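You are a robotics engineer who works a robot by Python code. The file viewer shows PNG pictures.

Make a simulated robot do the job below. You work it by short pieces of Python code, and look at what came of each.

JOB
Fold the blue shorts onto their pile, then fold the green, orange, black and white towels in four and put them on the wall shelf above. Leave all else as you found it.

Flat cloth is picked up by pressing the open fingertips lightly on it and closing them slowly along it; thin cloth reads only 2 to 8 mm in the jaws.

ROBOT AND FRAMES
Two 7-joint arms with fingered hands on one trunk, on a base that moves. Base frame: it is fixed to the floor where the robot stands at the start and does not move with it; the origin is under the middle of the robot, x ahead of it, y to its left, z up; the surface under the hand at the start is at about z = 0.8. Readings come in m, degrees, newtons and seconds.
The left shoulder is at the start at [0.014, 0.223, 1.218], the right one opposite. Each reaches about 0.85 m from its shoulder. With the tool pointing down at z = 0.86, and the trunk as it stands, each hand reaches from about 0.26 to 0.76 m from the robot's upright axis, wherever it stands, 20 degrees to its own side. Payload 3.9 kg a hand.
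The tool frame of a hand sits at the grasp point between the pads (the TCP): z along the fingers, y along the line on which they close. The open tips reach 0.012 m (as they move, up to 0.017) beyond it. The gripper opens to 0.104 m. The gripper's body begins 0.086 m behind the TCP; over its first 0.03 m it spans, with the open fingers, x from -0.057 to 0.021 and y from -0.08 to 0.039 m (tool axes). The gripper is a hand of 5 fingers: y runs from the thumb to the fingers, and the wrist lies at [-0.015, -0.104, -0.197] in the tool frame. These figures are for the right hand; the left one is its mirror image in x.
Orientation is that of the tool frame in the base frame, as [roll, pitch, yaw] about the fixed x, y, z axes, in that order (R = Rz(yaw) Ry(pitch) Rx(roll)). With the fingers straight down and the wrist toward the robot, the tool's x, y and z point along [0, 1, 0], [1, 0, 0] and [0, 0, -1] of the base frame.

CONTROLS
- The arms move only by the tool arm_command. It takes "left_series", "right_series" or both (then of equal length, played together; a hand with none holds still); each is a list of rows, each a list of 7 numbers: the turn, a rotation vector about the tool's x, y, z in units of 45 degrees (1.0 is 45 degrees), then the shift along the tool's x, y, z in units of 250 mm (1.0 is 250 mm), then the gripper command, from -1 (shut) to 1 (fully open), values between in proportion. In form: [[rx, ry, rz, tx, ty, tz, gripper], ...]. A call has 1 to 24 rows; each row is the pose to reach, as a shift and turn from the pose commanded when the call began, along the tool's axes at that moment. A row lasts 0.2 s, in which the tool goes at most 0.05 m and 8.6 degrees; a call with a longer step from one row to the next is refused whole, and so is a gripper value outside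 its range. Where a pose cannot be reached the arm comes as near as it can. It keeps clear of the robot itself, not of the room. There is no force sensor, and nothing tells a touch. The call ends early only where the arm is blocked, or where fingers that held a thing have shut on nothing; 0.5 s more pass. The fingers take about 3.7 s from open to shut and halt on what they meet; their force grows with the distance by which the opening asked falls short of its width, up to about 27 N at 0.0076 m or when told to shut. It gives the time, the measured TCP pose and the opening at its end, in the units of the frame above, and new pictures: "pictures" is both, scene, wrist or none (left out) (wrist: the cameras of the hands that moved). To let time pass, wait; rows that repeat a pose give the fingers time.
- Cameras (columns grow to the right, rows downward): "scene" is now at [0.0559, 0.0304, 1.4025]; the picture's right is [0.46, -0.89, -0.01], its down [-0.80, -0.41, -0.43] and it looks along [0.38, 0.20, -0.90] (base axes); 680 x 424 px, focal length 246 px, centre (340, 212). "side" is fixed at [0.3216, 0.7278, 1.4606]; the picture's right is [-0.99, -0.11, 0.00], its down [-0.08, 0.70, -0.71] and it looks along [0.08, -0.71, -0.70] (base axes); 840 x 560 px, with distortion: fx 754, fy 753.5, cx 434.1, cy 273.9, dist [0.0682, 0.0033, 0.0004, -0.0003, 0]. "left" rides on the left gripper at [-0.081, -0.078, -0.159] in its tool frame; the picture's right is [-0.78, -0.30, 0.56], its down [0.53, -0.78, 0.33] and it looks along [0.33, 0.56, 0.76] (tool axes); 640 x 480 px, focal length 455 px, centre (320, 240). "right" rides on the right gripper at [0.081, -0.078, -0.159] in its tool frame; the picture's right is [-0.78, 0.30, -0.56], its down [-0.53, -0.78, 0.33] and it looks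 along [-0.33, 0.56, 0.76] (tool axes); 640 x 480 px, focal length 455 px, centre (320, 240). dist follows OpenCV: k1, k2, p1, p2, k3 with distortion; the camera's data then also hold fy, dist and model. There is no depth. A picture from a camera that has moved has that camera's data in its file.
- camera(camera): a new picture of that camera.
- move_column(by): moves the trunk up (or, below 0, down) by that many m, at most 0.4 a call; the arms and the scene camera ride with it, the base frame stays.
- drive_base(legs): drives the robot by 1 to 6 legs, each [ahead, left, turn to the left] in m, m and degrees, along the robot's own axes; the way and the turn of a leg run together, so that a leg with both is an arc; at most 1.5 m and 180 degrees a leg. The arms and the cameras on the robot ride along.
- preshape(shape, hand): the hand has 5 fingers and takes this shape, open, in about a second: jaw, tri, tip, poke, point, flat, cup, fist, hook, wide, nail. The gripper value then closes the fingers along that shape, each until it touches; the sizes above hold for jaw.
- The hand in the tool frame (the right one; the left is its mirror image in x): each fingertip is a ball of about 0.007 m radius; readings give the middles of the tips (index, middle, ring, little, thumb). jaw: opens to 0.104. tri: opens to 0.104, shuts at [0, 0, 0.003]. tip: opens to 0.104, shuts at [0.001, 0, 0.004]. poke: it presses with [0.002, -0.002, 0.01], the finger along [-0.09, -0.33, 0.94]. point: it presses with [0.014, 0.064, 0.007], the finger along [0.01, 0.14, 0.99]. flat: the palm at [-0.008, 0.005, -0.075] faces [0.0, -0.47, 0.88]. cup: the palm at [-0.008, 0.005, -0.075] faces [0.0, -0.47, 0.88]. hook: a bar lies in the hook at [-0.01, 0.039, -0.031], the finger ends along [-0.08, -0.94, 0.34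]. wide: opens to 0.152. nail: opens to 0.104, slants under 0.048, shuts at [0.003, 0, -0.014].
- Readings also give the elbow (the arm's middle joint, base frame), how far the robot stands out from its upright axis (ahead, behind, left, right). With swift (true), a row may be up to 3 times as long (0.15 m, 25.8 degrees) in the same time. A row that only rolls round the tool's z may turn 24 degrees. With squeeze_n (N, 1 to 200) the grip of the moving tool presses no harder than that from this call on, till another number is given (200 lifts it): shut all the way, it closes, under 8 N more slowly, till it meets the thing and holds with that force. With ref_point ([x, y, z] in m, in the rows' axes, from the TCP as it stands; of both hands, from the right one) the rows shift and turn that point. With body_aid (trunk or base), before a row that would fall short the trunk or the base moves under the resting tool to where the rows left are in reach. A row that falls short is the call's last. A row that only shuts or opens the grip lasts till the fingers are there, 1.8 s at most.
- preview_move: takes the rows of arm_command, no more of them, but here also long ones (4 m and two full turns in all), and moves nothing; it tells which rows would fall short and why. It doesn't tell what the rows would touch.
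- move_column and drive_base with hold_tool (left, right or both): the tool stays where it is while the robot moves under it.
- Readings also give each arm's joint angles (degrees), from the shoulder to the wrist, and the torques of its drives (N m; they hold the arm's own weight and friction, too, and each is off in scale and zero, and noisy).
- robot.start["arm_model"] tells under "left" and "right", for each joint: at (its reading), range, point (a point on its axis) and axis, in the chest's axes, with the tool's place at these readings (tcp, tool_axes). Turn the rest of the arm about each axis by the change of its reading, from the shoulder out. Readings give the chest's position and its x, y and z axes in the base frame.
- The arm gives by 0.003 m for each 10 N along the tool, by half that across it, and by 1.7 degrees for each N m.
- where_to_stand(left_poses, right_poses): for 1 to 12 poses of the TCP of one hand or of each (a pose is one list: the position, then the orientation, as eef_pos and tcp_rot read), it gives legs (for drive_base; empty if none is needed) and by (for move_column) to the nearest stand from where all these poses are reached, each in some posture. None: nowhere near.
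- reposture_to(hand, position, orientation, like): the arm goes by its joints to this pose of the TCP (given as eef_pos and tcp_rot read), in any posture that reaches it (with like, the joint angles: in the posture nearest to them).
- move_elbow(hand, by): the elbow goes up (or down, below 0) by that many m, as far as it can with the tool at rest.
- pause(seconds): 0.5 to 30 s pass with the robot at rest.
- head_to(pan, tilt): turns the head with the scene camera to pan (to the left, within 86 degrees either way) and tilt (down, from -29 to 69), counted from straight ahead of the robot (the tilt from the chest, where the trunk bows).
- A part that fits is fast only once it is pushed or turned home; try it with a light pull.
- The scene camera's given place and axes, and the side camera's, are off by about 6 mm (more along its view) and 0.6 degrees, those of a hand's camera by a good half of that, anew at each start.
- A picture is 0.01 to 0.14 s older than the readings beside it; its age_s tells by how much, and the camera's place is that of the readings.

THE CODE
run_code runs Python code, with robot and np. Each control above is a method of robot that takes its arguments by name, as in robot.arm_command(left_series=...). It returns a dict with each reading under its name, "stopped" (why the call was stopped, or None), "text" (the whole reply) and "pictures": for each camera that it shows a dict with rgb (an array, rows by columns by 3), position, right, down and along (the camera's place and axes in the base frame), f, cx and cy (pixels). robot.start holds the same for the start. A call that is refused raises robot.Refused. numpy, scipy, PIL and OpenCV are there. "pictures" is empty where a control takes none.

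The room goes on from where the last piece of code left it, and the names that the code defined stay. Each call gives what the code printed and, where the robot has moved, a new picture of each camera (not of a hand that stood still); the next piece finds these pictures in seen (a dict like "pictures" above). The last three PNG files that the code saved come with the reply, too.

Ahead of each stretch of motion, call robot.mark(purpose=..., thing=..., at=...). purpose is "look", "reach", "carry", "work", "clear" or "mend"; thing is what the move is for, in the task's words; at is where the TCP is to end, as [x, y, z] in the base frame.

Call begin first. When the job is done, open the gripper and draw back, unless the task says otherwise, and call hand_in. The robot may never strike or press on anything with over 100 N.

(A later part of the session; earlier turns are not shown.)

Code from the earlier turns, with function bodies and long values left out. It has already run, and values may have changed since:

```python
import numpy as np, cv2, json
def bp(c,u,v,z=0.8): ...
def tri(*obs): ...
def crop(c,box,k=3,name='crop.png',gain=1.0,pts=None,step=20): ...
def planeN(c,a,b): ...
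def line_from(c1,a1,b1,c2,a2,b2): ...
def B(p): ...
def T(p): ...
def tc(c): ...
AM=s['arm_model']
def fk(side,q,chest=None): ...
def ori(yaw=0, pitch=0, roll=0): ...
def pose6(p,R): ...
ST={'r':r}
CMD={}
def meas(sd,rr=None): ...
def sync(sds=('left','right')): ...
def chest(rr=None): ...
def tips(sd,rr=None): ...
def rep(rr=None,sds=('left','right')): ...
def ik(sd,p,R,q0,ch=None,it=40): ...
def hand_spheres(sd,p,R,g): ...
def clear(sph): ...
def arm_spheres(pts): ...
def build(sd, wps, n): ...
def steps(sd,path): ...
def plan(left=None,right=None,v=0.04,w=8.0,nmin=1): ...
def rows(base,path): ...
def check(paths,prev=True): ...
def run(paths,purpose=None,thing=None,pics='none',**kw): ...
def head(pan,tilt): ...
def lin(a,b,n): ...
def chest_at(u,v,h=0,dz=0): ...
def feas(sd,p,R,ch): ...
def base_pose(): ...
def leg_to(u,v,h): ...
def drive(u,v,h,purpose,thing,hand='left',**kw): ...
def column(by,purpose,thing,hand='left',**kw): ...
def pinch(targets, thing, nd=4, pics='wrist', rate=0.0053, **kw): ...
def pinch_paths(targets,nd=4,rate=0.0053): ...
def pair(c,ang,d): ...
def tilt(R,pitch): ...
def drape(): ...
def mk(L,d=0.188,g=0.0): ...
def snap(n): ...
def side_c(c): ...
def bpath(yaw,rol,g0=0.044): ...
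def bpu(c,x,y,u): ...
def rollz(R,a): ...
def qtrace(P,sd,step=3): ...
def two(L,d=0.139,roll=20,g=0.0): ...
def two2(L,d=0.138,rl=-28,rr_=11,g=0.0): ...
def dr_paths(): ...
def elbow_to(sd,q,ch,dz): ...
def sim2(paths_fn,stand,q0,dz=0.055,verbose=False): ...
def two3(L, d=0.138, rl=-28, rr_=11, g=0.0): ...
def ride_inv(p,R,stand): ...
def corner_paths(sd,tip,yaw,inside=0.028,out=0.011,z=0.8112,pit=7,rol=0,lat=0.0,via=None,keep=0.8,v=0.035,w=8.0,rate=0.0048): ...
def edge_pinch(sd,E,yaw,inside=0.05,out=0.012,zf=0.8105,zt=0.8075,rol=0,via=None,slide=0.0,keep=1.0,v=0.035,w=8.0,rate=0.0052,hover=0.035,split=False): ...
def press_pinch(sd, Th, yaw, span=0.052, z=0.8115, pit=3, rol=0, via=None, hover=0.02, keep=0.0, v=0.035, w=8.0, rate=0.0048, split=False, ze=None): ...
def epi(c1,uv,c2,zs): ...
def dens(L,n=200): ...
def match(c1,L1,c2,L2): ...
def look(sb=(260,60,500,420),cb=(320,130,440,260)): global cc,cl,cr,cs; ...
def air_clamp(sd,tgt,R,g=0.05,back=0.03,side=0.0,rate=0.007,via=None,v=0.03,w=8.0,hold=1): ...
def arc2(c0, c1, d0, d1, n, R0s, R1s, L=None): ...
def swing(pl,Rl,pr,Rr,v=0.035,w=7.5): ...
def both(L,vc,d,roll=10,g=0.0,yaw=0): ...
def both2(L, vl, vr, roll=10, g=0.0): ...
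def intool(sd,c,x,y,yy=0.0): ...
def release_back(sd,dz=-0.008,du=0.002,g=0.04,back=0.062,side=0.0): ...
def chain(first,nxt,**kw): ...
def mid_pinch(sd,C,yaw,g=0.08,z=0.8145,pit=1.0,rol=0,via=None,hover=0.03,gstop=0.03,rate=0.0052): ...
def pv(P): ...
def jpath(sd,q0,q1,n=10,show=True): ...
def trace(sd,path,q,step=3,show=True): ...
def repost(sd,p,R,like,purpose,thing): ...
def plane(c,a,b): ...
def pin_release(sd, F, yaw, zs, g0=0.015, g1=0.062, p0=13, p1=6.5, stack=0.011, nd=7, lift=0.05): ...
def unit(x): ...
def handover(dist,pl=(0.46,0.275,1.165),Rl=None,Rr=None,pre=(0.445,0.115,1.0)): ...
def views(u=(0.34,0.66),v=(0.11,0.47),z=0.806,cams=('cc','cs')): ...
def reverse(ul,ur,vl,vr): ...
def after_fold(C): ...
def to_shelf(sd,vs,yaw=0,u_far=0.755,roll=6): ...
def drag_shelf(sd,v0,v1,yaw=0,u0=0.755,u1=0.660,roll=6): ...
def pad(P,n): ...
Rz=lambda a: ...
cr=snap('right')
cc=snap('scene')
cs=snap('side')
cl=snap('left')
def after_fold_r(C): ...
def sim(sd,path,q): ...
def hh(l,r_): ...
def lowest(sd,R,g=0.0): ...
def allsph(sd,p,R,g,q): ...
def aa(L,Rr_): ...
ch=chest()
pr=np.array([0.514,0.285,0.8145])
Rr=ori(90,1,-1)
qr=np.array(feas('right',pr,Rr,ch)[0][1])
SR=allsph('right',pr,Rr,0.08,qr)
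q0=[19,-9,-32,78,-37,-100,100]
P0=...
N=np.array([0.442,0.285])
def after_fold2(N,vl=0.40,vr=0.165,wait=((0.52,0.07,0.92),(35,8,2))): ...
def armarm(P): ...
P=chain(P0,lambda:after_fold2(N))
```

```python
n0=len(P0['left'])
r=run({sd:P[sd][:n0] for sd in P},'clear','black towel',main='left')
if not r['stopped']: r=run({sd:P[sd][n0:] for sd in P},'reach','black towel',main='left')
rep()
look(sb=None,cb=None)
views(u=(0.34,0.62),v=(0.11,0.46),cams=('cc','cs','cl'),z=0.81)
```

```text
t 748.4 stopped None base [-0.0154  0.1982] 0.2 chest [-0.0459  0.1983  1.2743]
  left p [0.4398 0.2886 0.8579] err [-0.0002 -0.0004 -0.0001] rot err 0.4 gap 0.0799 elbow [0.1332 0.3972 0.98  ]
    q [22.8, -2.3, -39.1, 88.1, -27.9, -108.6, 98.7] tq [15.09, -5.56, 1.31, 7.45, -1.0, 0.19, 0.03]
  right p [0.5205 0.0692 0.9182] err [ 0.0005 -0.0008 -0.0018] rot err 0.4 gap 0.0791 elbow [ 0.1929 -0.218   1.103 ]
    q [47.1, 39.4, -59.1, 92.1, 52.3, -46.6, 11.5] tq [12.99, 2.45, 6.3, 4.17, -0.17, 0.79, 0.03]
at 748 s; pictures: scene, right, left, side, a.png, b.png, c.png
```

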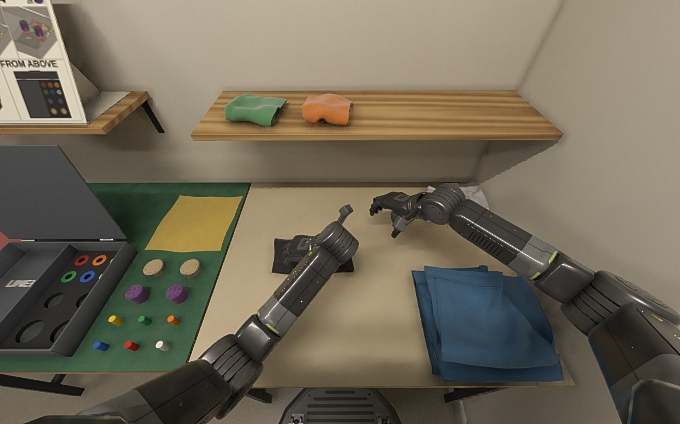

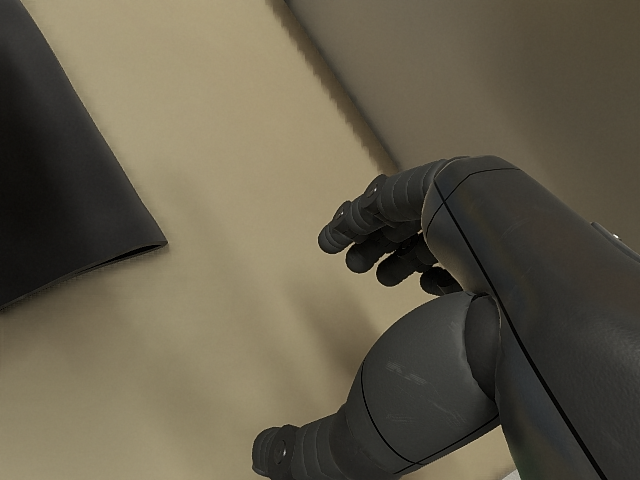

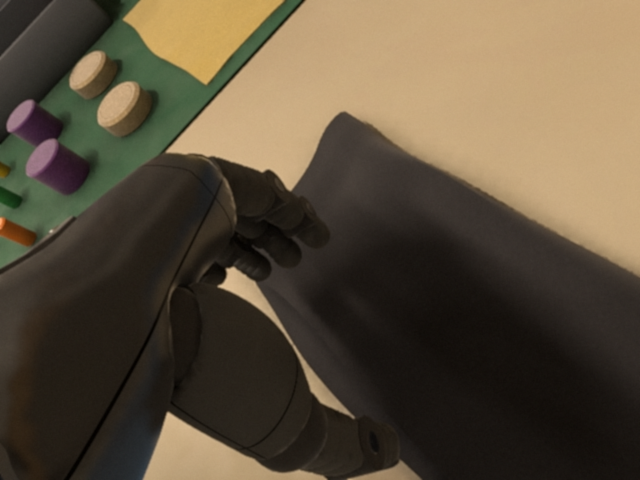

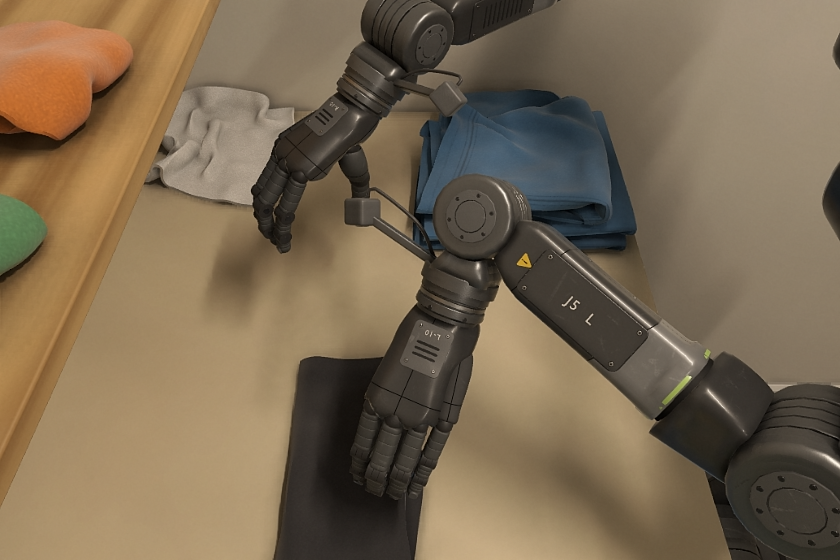

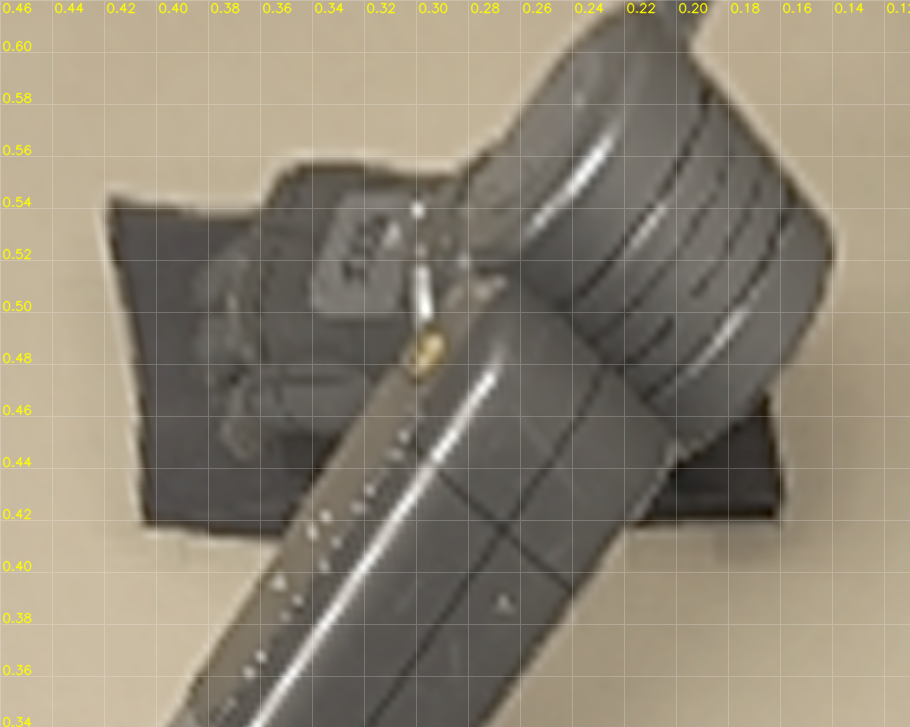

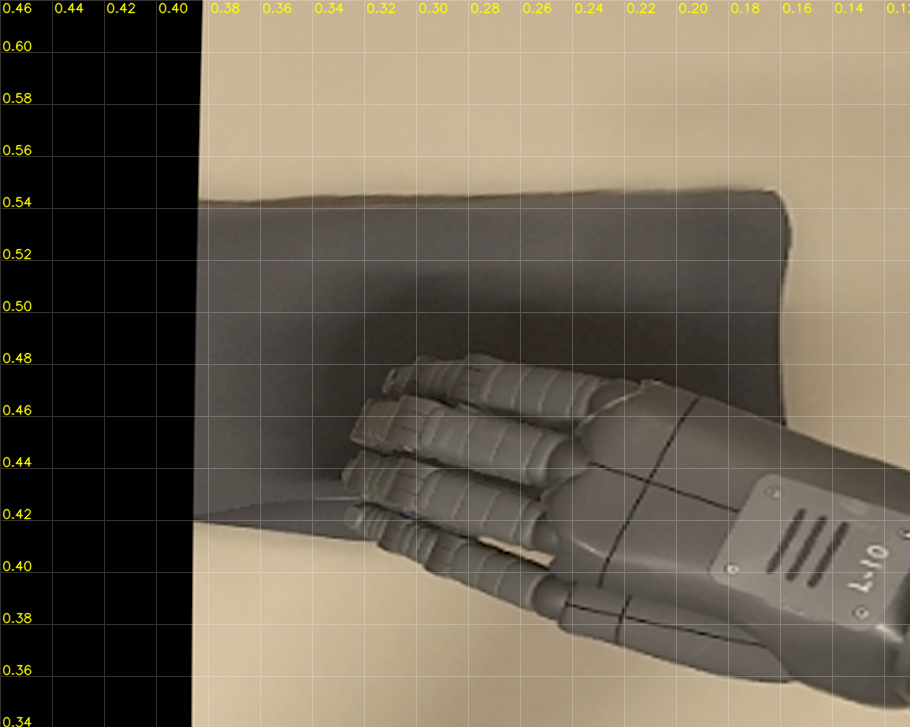

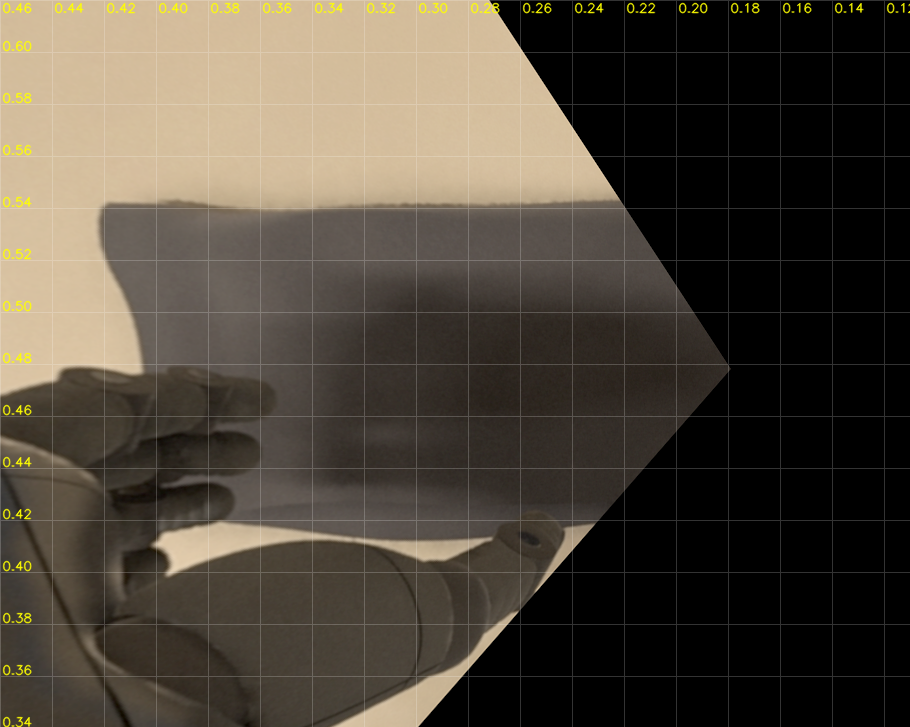

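```python
for yw,rl in ((88,-5),(86,-7),(84,-5)):
    R=ori(yw,1,rl);print(yw,rl,lowest('left',R,0.08))
    P={'left':mid_pinch('left',(0.447,0.285),yw,rol=rl,gstop=0.03,hover=0.018,z=0.8155)}
    check(P);qtrace(P,'left',4);armarm(P)
```

```text
88 -5 [-0.01  -0.011 -0.009  0.002 -0.011]
left 17 rows ikerr 0.0001 q [  28.  -11.  -32.   65.  -30. -110.  116.] elbow [0.159 0.346 1.002] {'table': (0.048, 'f')}
preview: every row is in reach
left fingertips at the last pose, as now bent (base frame): [[0.413, 0.382, 0.813], [0.395, 0.379, 0.812], [0.379, 0.379, 0.814], [0.363, 0.378, 0.828], [0.415, 0.287, 0.812]]
    [24, -4, -38, 84, -29, -110, 102]
    [28, -12, -32, 68, -31, -111, 114]
    [28, -11, -32, 65, -30, -110, 116]
    [28, -11, -32, 65, -30, -110, 116]
    [28, -11, -32, 65, -30, -110, 116]
arm-arm (0.02, 'wrist', 'cam')
86 -7 [-0.009 -0.011 -0.009  0.001 -0.011]
left 16 rows ikerr 0.0001 q [  27.  -10.  -34.   68.  -31. -108.  115.] elbow [0.151 0.352 0.996] {'table': (0.048, 'f')}
preview: every row is in reach
left fingertips at the last pose, as now bent (base frame): [[0.415, 0.382, 0.813], [0.397, 0.38, 0.811], [0.381, 0.38, 0.813], [0.364, 0.38, 0.826], [0.413, 0.286, 0.812]]
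    [24, -5, -37, 83, -29, -109, 103]
    [27, -10, -33, 69, -31, -109, 114]
    [27, -10, -34, 68, -31, -108, 115]
    [27, -10, -34, 68, -31, -108, 115]
    [27, -10, -34, 68, -31, -108, 115]
arm-arm (0.021, 'wrist', 'cam')
84 -5 [-0.01  -0.011 -0.009  0.002 -0.011]
left 16 rows ikerr 0.0001 q [  27.  -10.  -34.   68.  -30. -109.  113.] elbow [0.155 0.353 0.998] {'table': (0.048, 'f')}
preview: every row is in reach
left fingertips at the last pose, as now bent (base frame): [[0.416, 0.381, 0.813], [0.398, 0.38, 0.812], [0.382, 0.381, 0.814], [0.366, 0.382, 0.828], [0.411, 0.286, 0.812]]
    [24, -5, -37, 83, -29, -110, 102]
    [27, -10, -34, 69, -30, -109, 112]
    [27, -10, -34, 68, -30, -109, 113]
    [27, -10, -34, 68, -30, -109, 113]
    [27, -10, -34, 68, -30, -109, 113]
arm-arm (0.022, 'wrist', 'cam')
at 748 s; pictures: scene, side
```

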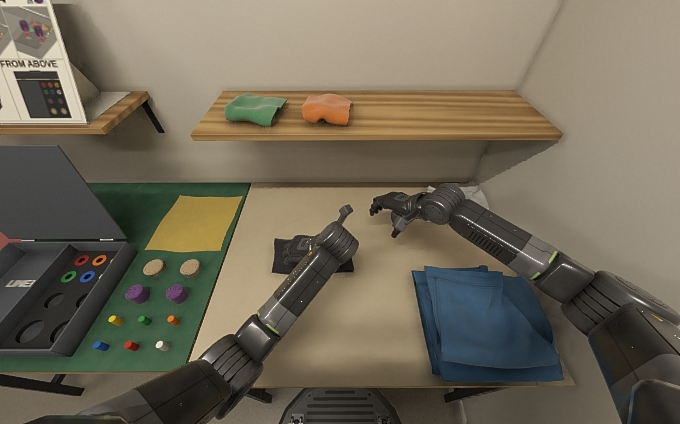

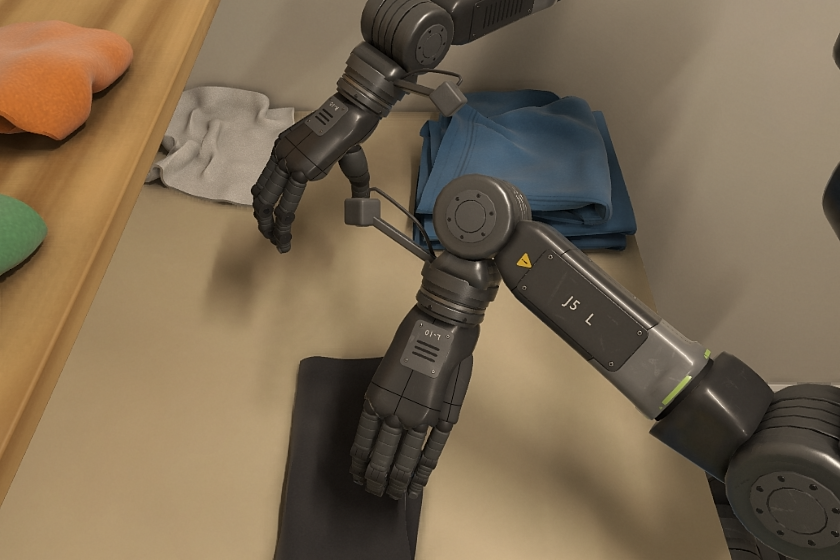

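```python
P={'left':mid_pinch('left',(0.449,0.285),87,rol=-4,gstop=0.03,hover=0.018,z=0.8148)}
r=run(P,'reach','black towel');rep()
look(sb=(230,330,470,560),cb=None)
crop(cl,(150,60,640,480),1.8,'b.png',gain=2.0)
crop(cr,(0,0,320,330),2.6,'c.png',gain=2.0)
```

```text
t 754.2 stopped None base [-0.0154  0.1982] 0.2 chest [-0.046   0.1983  1.2747]
  left p [0.4495 0.2854 0.8169] err [0.0005 0.0004 0.0021] rot err 0.3 gap 0.0263 elbow [0.1866 0.3798 1.014 ]
    q [34.2, -4.9, -45.5, 64.8, -13.3, -113.1, 123.2] tq [16.3, -6.38, 1.48, 5.97, 0.01, 0.13, -0.02]
  right p [0.5204 0.0695 0.9183] err [ 0.0004 -0.0005 -0.0017] rot err 0.4 gap 0.0791 elbow [ 0.1929 -0.218   1.103 ]
    q [47.1, 39.4, -59.1, 92.1, 52.3, -46.6, 11.5] tq [13.26, 3.03, 6.49, 3.8, -0.12, 0.86, -0.01]
at 755 s; pictures: scene, left, side, a.png, b.png, c.png
```

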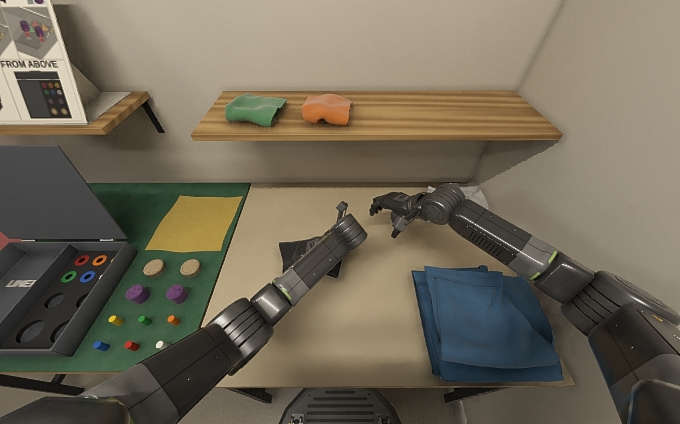

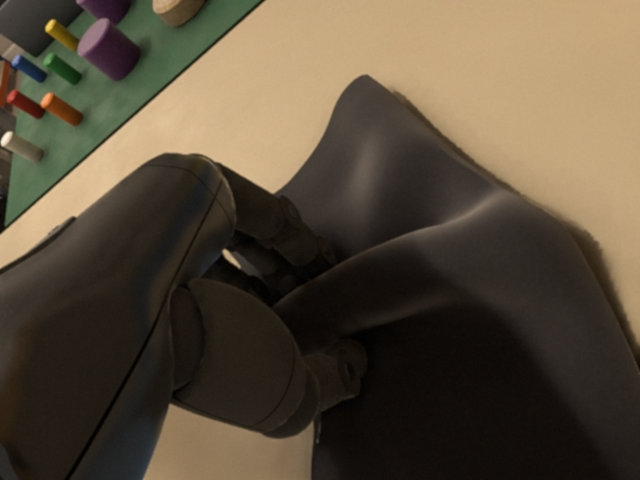

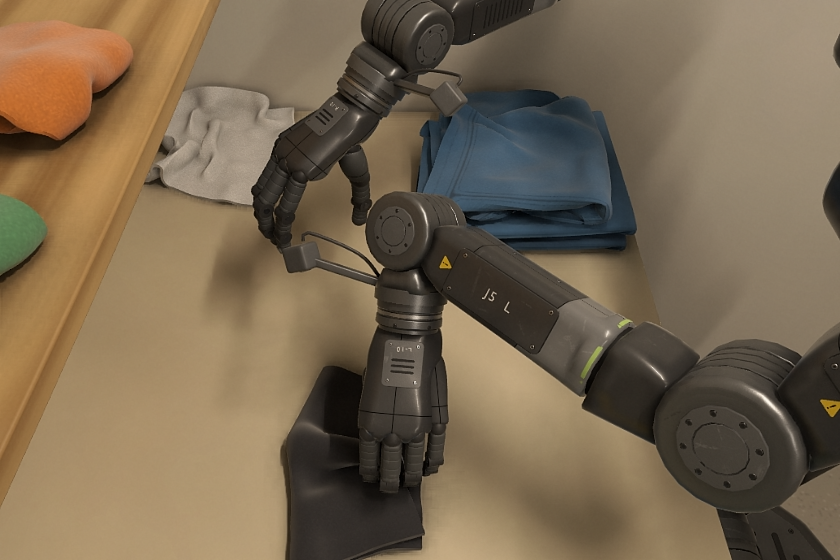

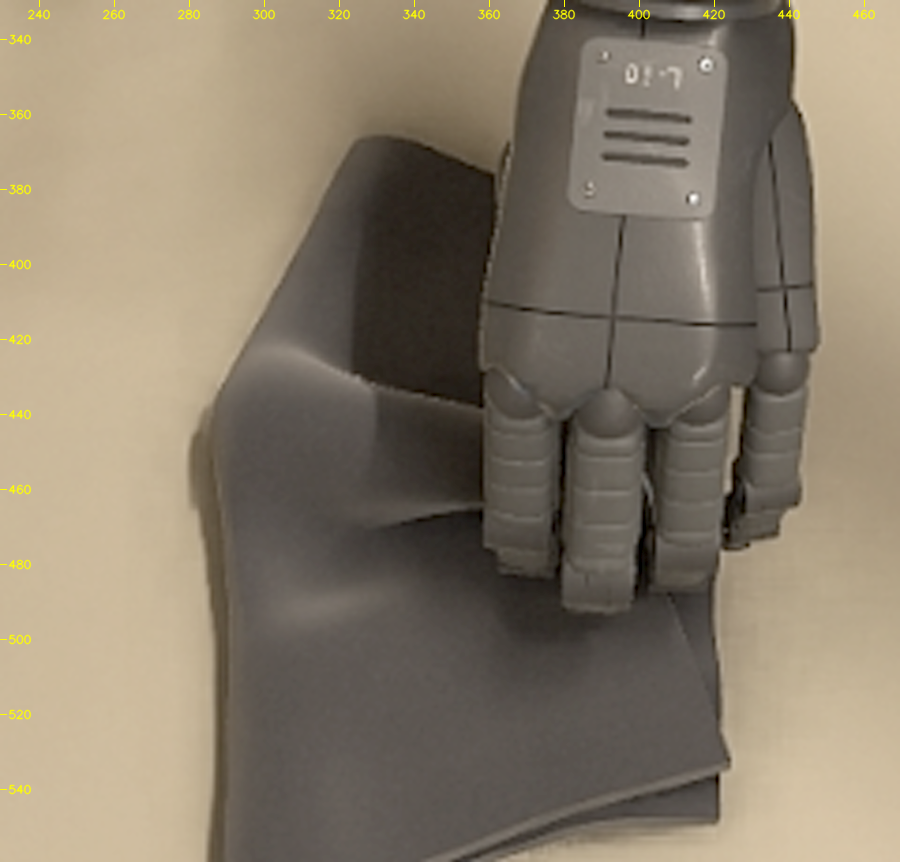

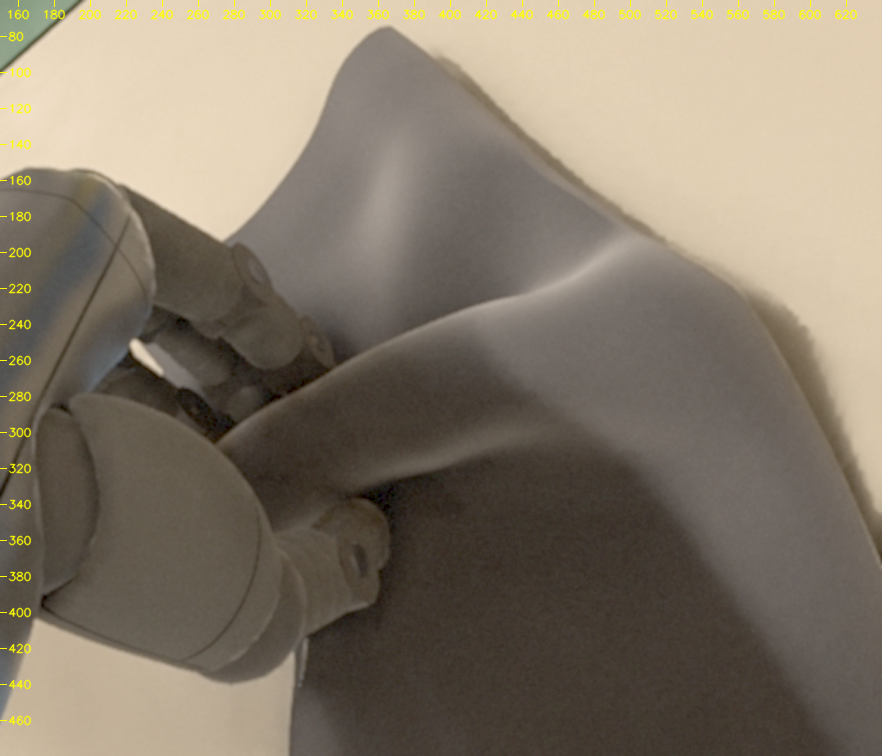

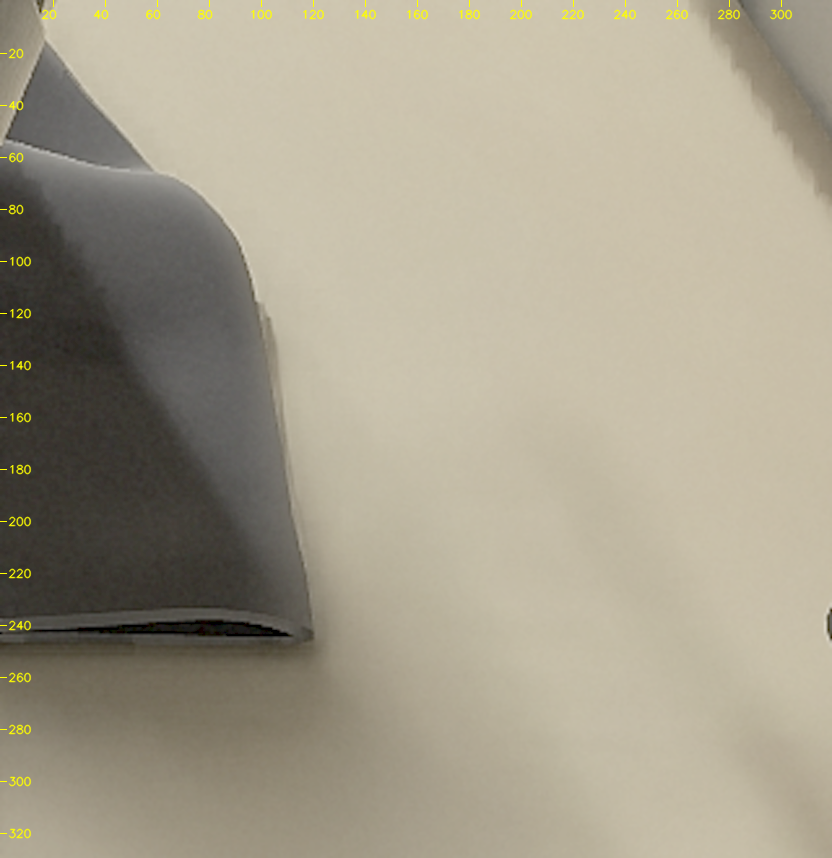

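```python
p,R,g=CMD['left']
cl_=lin((p,R,g),(p+[0,0,0.001],R,0.0),5)+[(p+[0,0,0.001],R,0.0)]
def second_hand(pl,far,yawr=88,hover=0.055,Rl=None):
    Rl=ori(78,-22,-24) if Rl is None else Rl
    n=14
    L=build('left',[(pl,Rl,0.0)],8);L=pad(L,n)
    Rr_=build('right',[((far[0]+0.012,0.10,0.915),ori(50,5,2),0.08),((far[0]+0.008,far[1]-0.09,0.895),ori(72,2,0),0.078),((far[0],far[1],0.8145+hover),ori(yawr,1,0),0.075)],n)
    return {'left':L,'right':Rr_}
P=chain({'left':cl_,'right':[CMD['right']]*len(cl_)},lambda:second_hand((0.437,0.283,0.833),(0.508,0.277)))
check(P);armarm(P)
for sd in P:print(steps(sd,P[sd]));qtrace(P,sd,3)
```

```text
left 20 rows ikerr 0.0002 q [ 18.   9. -39.  97.  -5. -96. 127.] elbow [0.11  0.461 0.972] {'table': (0.042, 'f')}
right 20 rows ikerr 0.0000 q [ 60.   1. -68.  44.  86. -59. -59.] elbow [ 0.28  -0.01   1.117] {'shelf': (0.04, 'wrist'), 'wall': (0.059, 'elbow')}
hand-hand (np.float64(0.015264588645172592), 'cam', 'cam')
preview: every row is in reach
left fingertips at the last pose, as now bent (base frame): [[0.409, 0.347, 0.826], [0.394, 0.347, 0.818], [0.377, 0.343, 0.816], [0.359, 0.349, 0.821], [0.4, 0.317, 0.837]]
right fingertips at the last pose, as now bent (base frame): [[0.463, 0.38, 0.866], [0.48, 0.381, 0.866], [0.496, 0.383, 0.87], [0.512, 0.384, 0.884], [0.476, 0.288, 0.865]]
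arm-arm (0.015, 'cam', 'cam')
(np.float64(0.0031889298167982884), np.float64(4.632626829049281))
    [34, -5, -45, 64, -13, -113, 123]
    [34, -5, -45, 64, -13, -113, 123]
    [33, -3, -45, 68, -12, -112, 124]
    [26, 3, -43, 84, -9, -107, 125]
    [20, 8, -40, 95, -6, -98, 126]
    [18, 9, -39, 97, -5, -96, 127]
    [18, 9, -39, 97, -5, -96, 127]
    [18, 9, -39, 97, -5, -96, 127]
(np.float64(0.022653575467875893), np.float64(4.999389976999639))
    [47, 39, -59, 92, 52, -47, 11]
    [47, 39, -59, 92, 52, -47, 11]
    [48, 39, -60, 91, 55, -47, 8]
    [52, 35, -63, 85, 67, -48, -8]
    [55, 27, -65, 76, 76, -52, -26]
    [58, 15, -67, 63, 82, -56, -42]
    [60, 4, -68, 49, 85, -58, -56]
    [60, 1, -68, 44, 86, -59, -59]
at 755 s; pictures: scene, side
```

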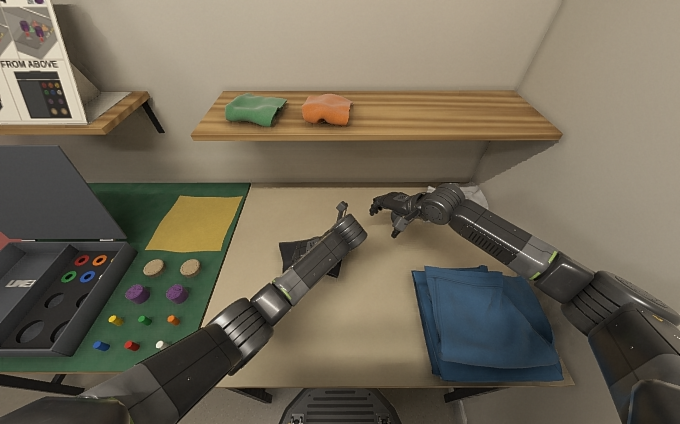

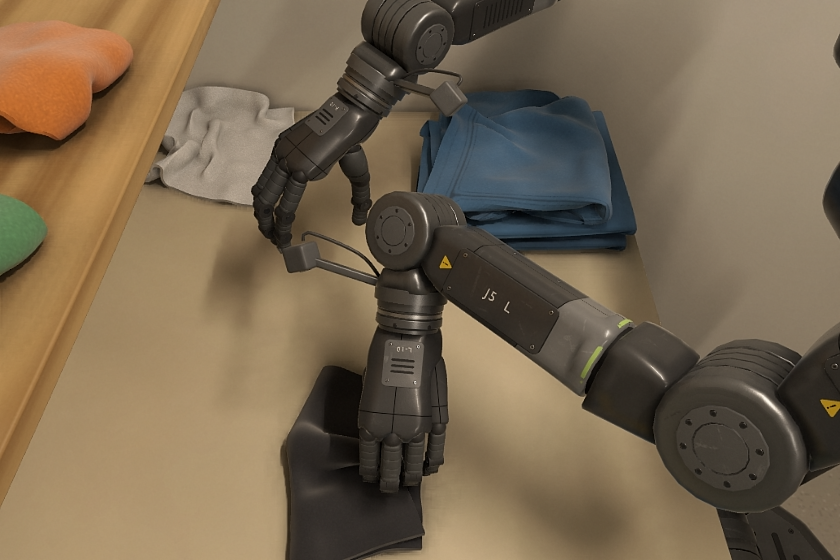

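```python
P=chain({'left':cl_,'right':[CMD['right']]*len(cl_)},lambda:second_hand((0.437,0.283,0.834),(0.508,0.277),Rl=ori(79,-26,-24)))
armarm(P)
r=run(P,'reach','black towel',main='right',squeeze_n=12);rep()
look(sb=(230,330,470,560),cb=None)
crop(cl,(150,60,640,480),1.8,'b.png',gain=2.0)
crop(cr,(0,60,490,480),1.8,'c.png',gain=2.0)
```

```text
arm-arm (0.025, 'wrist', 'cam')
t 760.8 stopped None base [-0.0154  0.1982] 0.2 chest [-0.0453  0.2003  1.2752]
  left p [0.4366 0.2821 0.8344] err [-0.0004 -0.0009  0.0004] rot err 0.2 gap 0.0119 elbow [0.1283 0.4925 0.985 ]
    q [22.5, 14.7, -44.5, 98.0, 4.7, -94.9, 134.9] tq [15.79, -1.97, 3.03, 7.58, -0.69, 0.25, 0.03]
  right p [0.5086 0.2773 0.8687] err [ 0.0006  0.0003 -0.0008] rot err 0.4 gap 0.0787 elbow [ 0.2788 -0.0096  1.116 ]
    q [59.4, 0.8, -66.4, 44.4, 85.6, -59.6, -59.4] tq [16.54, -2.16, 4.61, 4.05, 0.58, 0.36, -0.01]
at 761 s; pictures: scene, right, left, side, a.png, b.png, c.png
```

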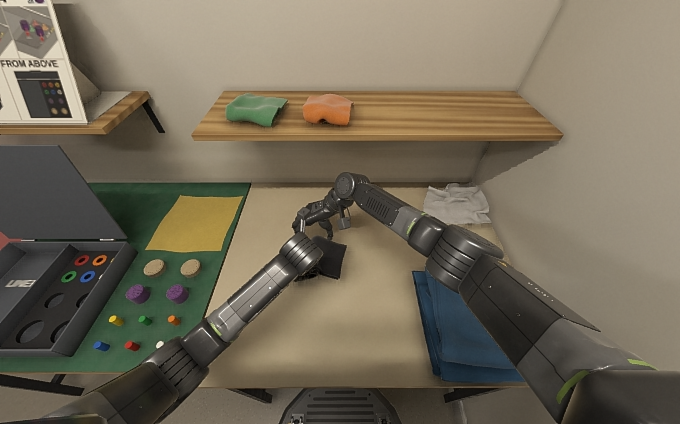

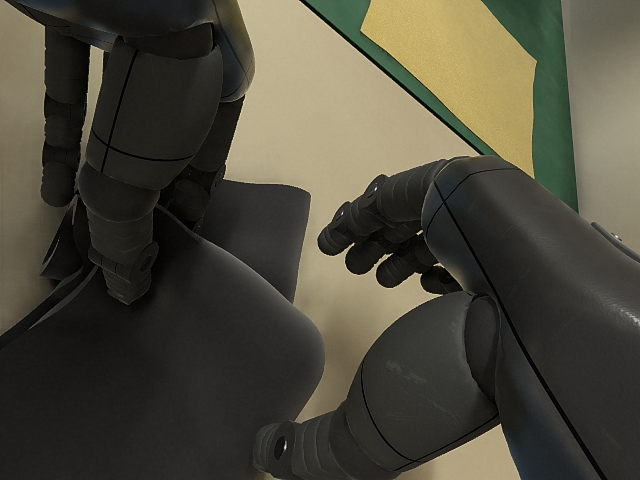

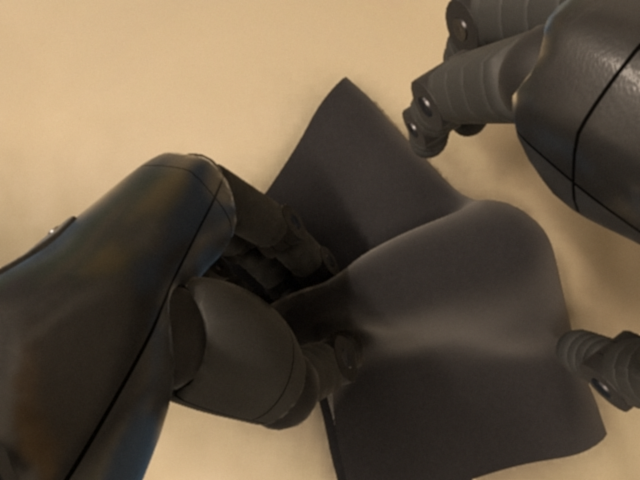

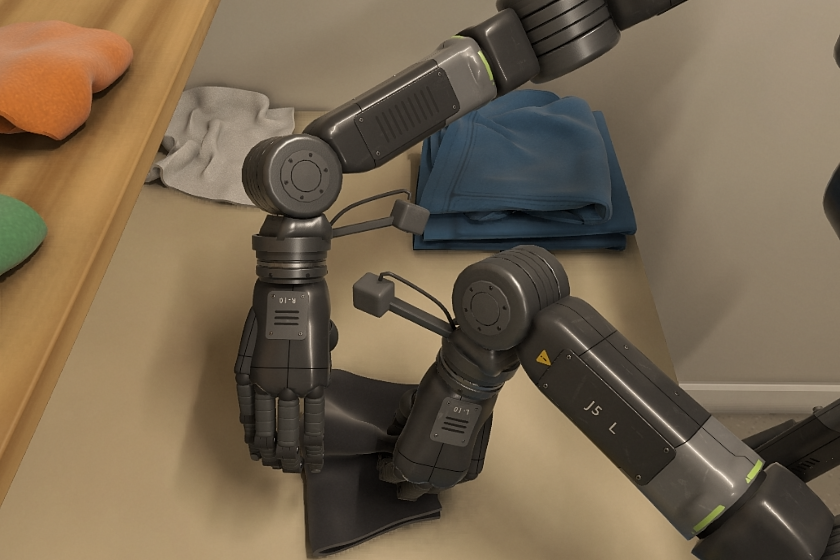

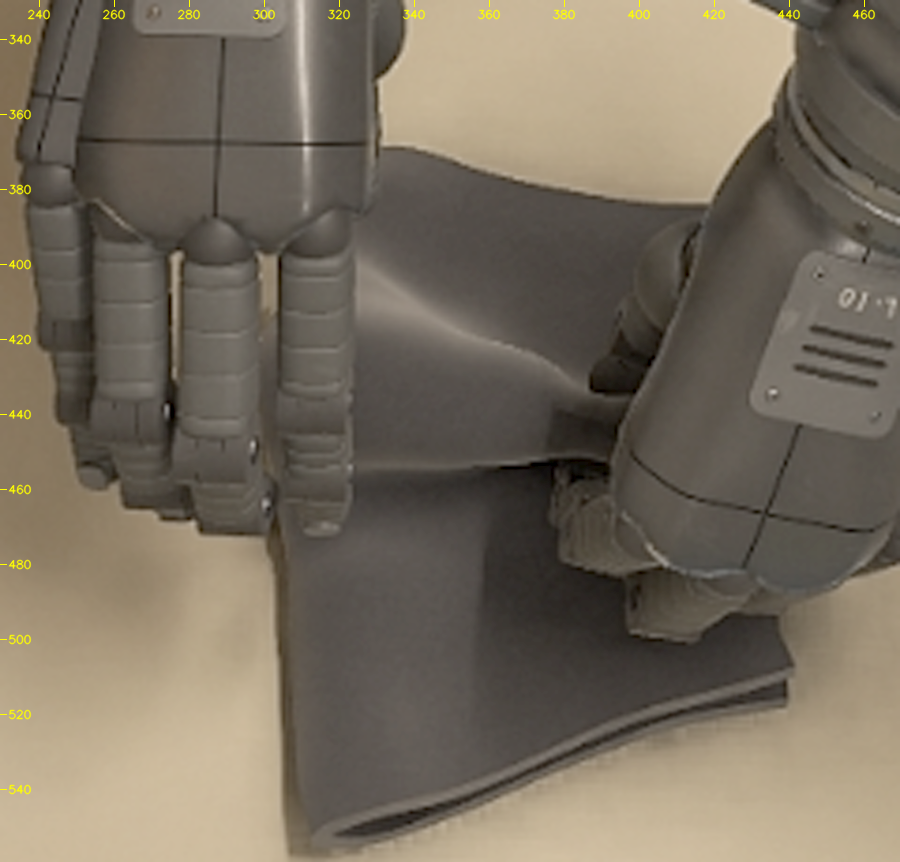

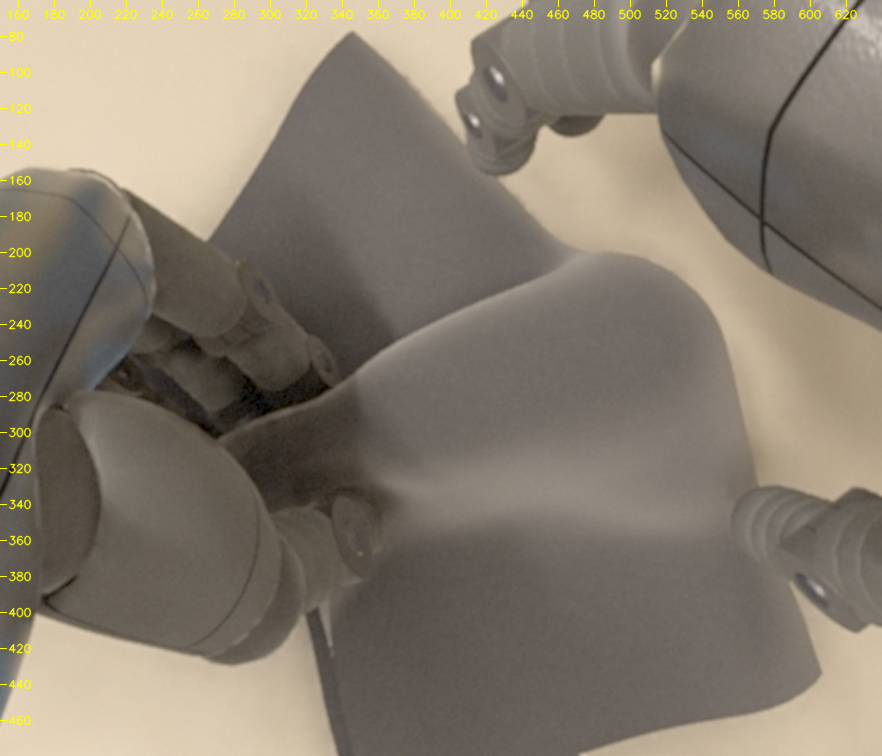

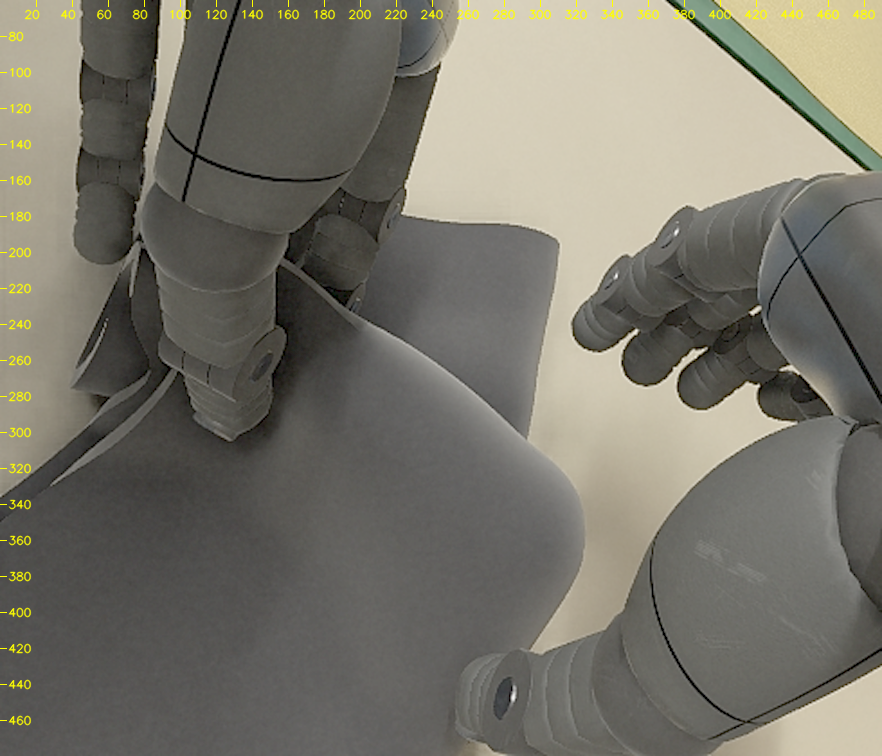

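```python
print('far-left',tri((cl,345,78),(cr,310,195),(cs,314,555)), bp(cl,345,78,0.808))
print('far-right',bp(cl,607,435,0.808),bp(cs,330,369,0.81))
print('crest',tri((cl,520,208),(cr,322,345)),tri((cl,535,225),(cr,323,365)))
print('near-left',bp(cs,440,510,0.81),bp(cs,439,517,0.805),'near-right',bp(cc,339,278,0.806),bp(cl,352,560,0.806))
views(u=(0.38,0.58),v=(0.16,0.40),cams=('cl','cr','cs'),z=0.81)
print(tips('right').round(3));print(tips('left').round(3))
```

```text
far-left (array([0.5076, 0.3815, 0.813 ]), [0.0008, 0.0006, 0.0005]) [0.5092 0.3829 0.808 ]
far-right [0.5186 0.1735 0.808 ] [0.5128 0.1743 0.81  ]
crest (array([0.5298, 0.2815, 0.8422]), [0.0005, 0.0005]) (array([0.5315, 0.2723, 0.8433]), [0.0006, 0.0006])
near-left [0.3958 0.3396 0.81  ] [0.3968 0.3438 0.805 ] near-right [0.4015 0.2036 0.806 ] [0.3905 0.1859 0.806 ]
[[0.504 0.322 0.866]
 [0.521 0.322 0.866]
 [0.537 0.322 0.87 ]
 [0.553 0.322 0.883]
 [0.506 0.232 0.864]]
[[0.445 0.291 0.828]
 [0.429 0.292 0.822]
 [0.412 0.289 0.82 ]
 [0.394 0.296 0.824]
 [0.437 0.272 0.838]]
at 761 s; pictures: a.png, b.png, c.png
```

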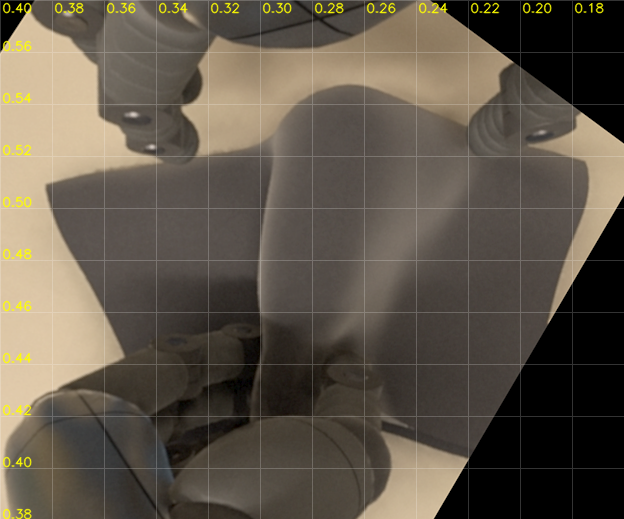

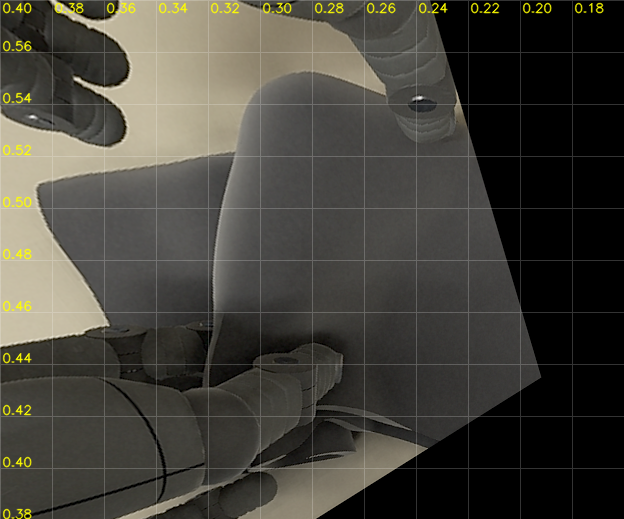

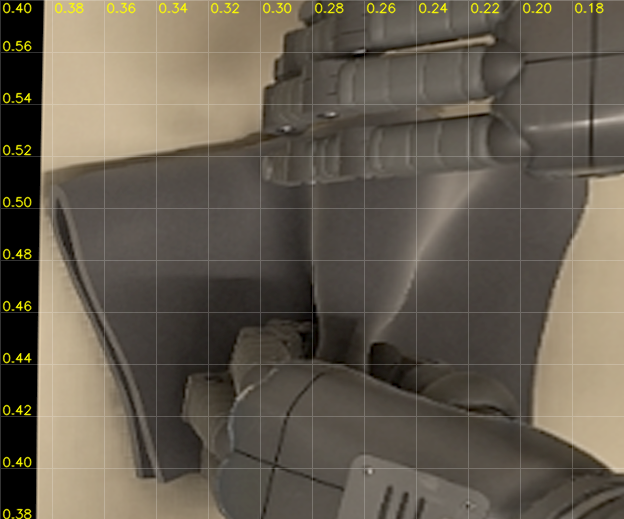

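```python
R=ori(90,1,-1);dn=np.array([0.505,0.2765,0.8155]);g=0.058
a=(dn+[0,0,0.022],R,g);b=(dn,R,g);c=(dn+[0,0,0.002],R,0.0)
P={'right':lin(CMD['right'],a,4)+lin(a,(dn+[0,0,0.005],R,g),2)+[b]+lin(b,c,11)+[c]}
check(P);armarm(P);qtrace(P,'right',5)
```

```text
right 19 rows ikerr 0.0002 q [ 57.  -4. -66.  32.  87. -57. -72.] elbow [0.27  0.018 1.104] {'table': (0.048, 'f'), 'shelf': (0.048, 'wrist')}
preview: every row is in reach
right fingertips at the last pose, as now bent (base frame): [[0.459, 0.378, 0.814], [0.475, 0.38, 0.814], [0.491, 0.383, 0.818], [0.507, 0.385, 0.833], [0.475, 0.288, 0.813]]
arm-arm (0.026, 'wrist', 'cam')
    [59, 0, -67, 43, 85, -59, -61]
    [57, -4, -66, 33, 87, -57, -71]
    [57, -4, -66, 32, 87, -56, -72]
    [57, -4, -66, 32, 87, -57, -72]
    [57, -4, -66, 32, 87, -57, -72]
at 761 s; pictures: scene, side
```

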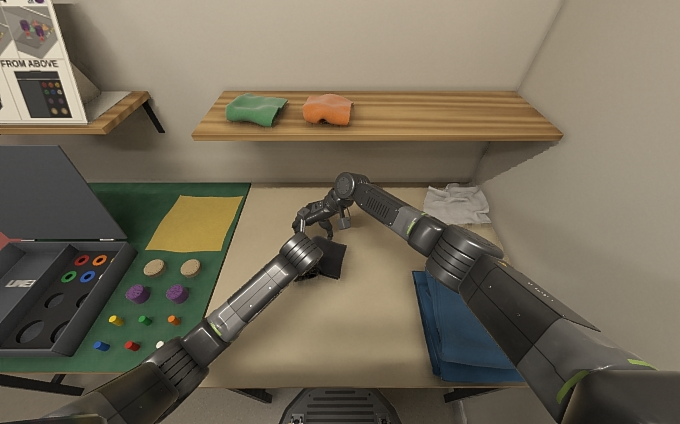

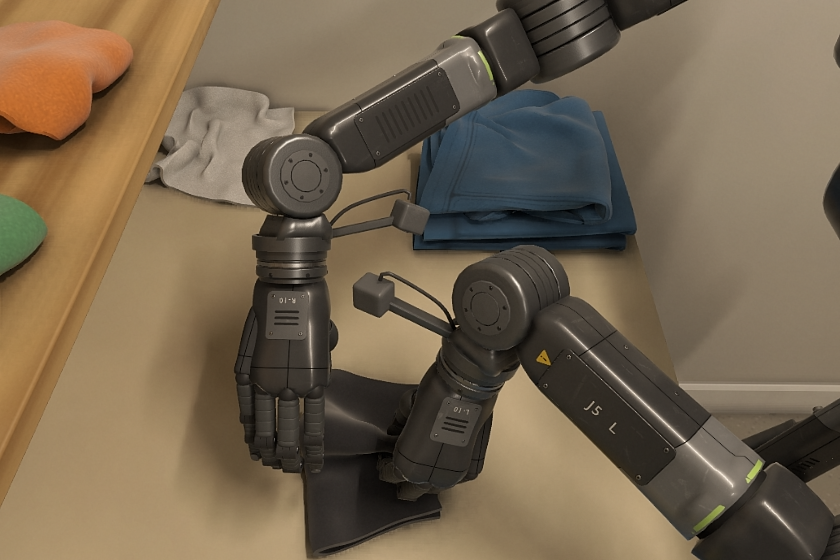

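```python
r=run(P,'reach','black towel',squeeze_n=12);rep()
look(sb=(230,330,470,560),cb=None)
crop(cl,(150,60,640,480),1.8,'b.png',gain=2.0)
crop(cr,(0,60,490,480),1.8,'c.png',gain=2.0)
```

```text
t 767.6 stopped None base [-0.0154  0.1982] 0.2 chest [-0.0458  0.2006  1.2746]
  left p [0.4364 0.2827 0.8344] err [-0.0006 -0.0003  0.0004] rot err 0.2 gap 0.0119 elbow [0.1283 0.4925 0.985 ]
    q [22.5, 14.7, -44.4, 98.1, 4.7, -94.9, 134.8] tq [15.1, -1.66, 3.46, 7.26, -0.64, 0.41, -0.02]
  right p [0.5064 0.2777 0.8178] err [0.0014 0.0012 0.0003] rot err 0.3 gap 0.0154 elbow [0.2773 0.0117 1.117 ]
    q [60.3, -2.8, -78.5, 32.7, 100.8, -52.5, -72.2] tq [14.87, -1.23, 3.01, 1.91, 0.07, 0.04, -0.08]
at 768 s; pictures: scene, right, side, a.png, b.png, c.png
```

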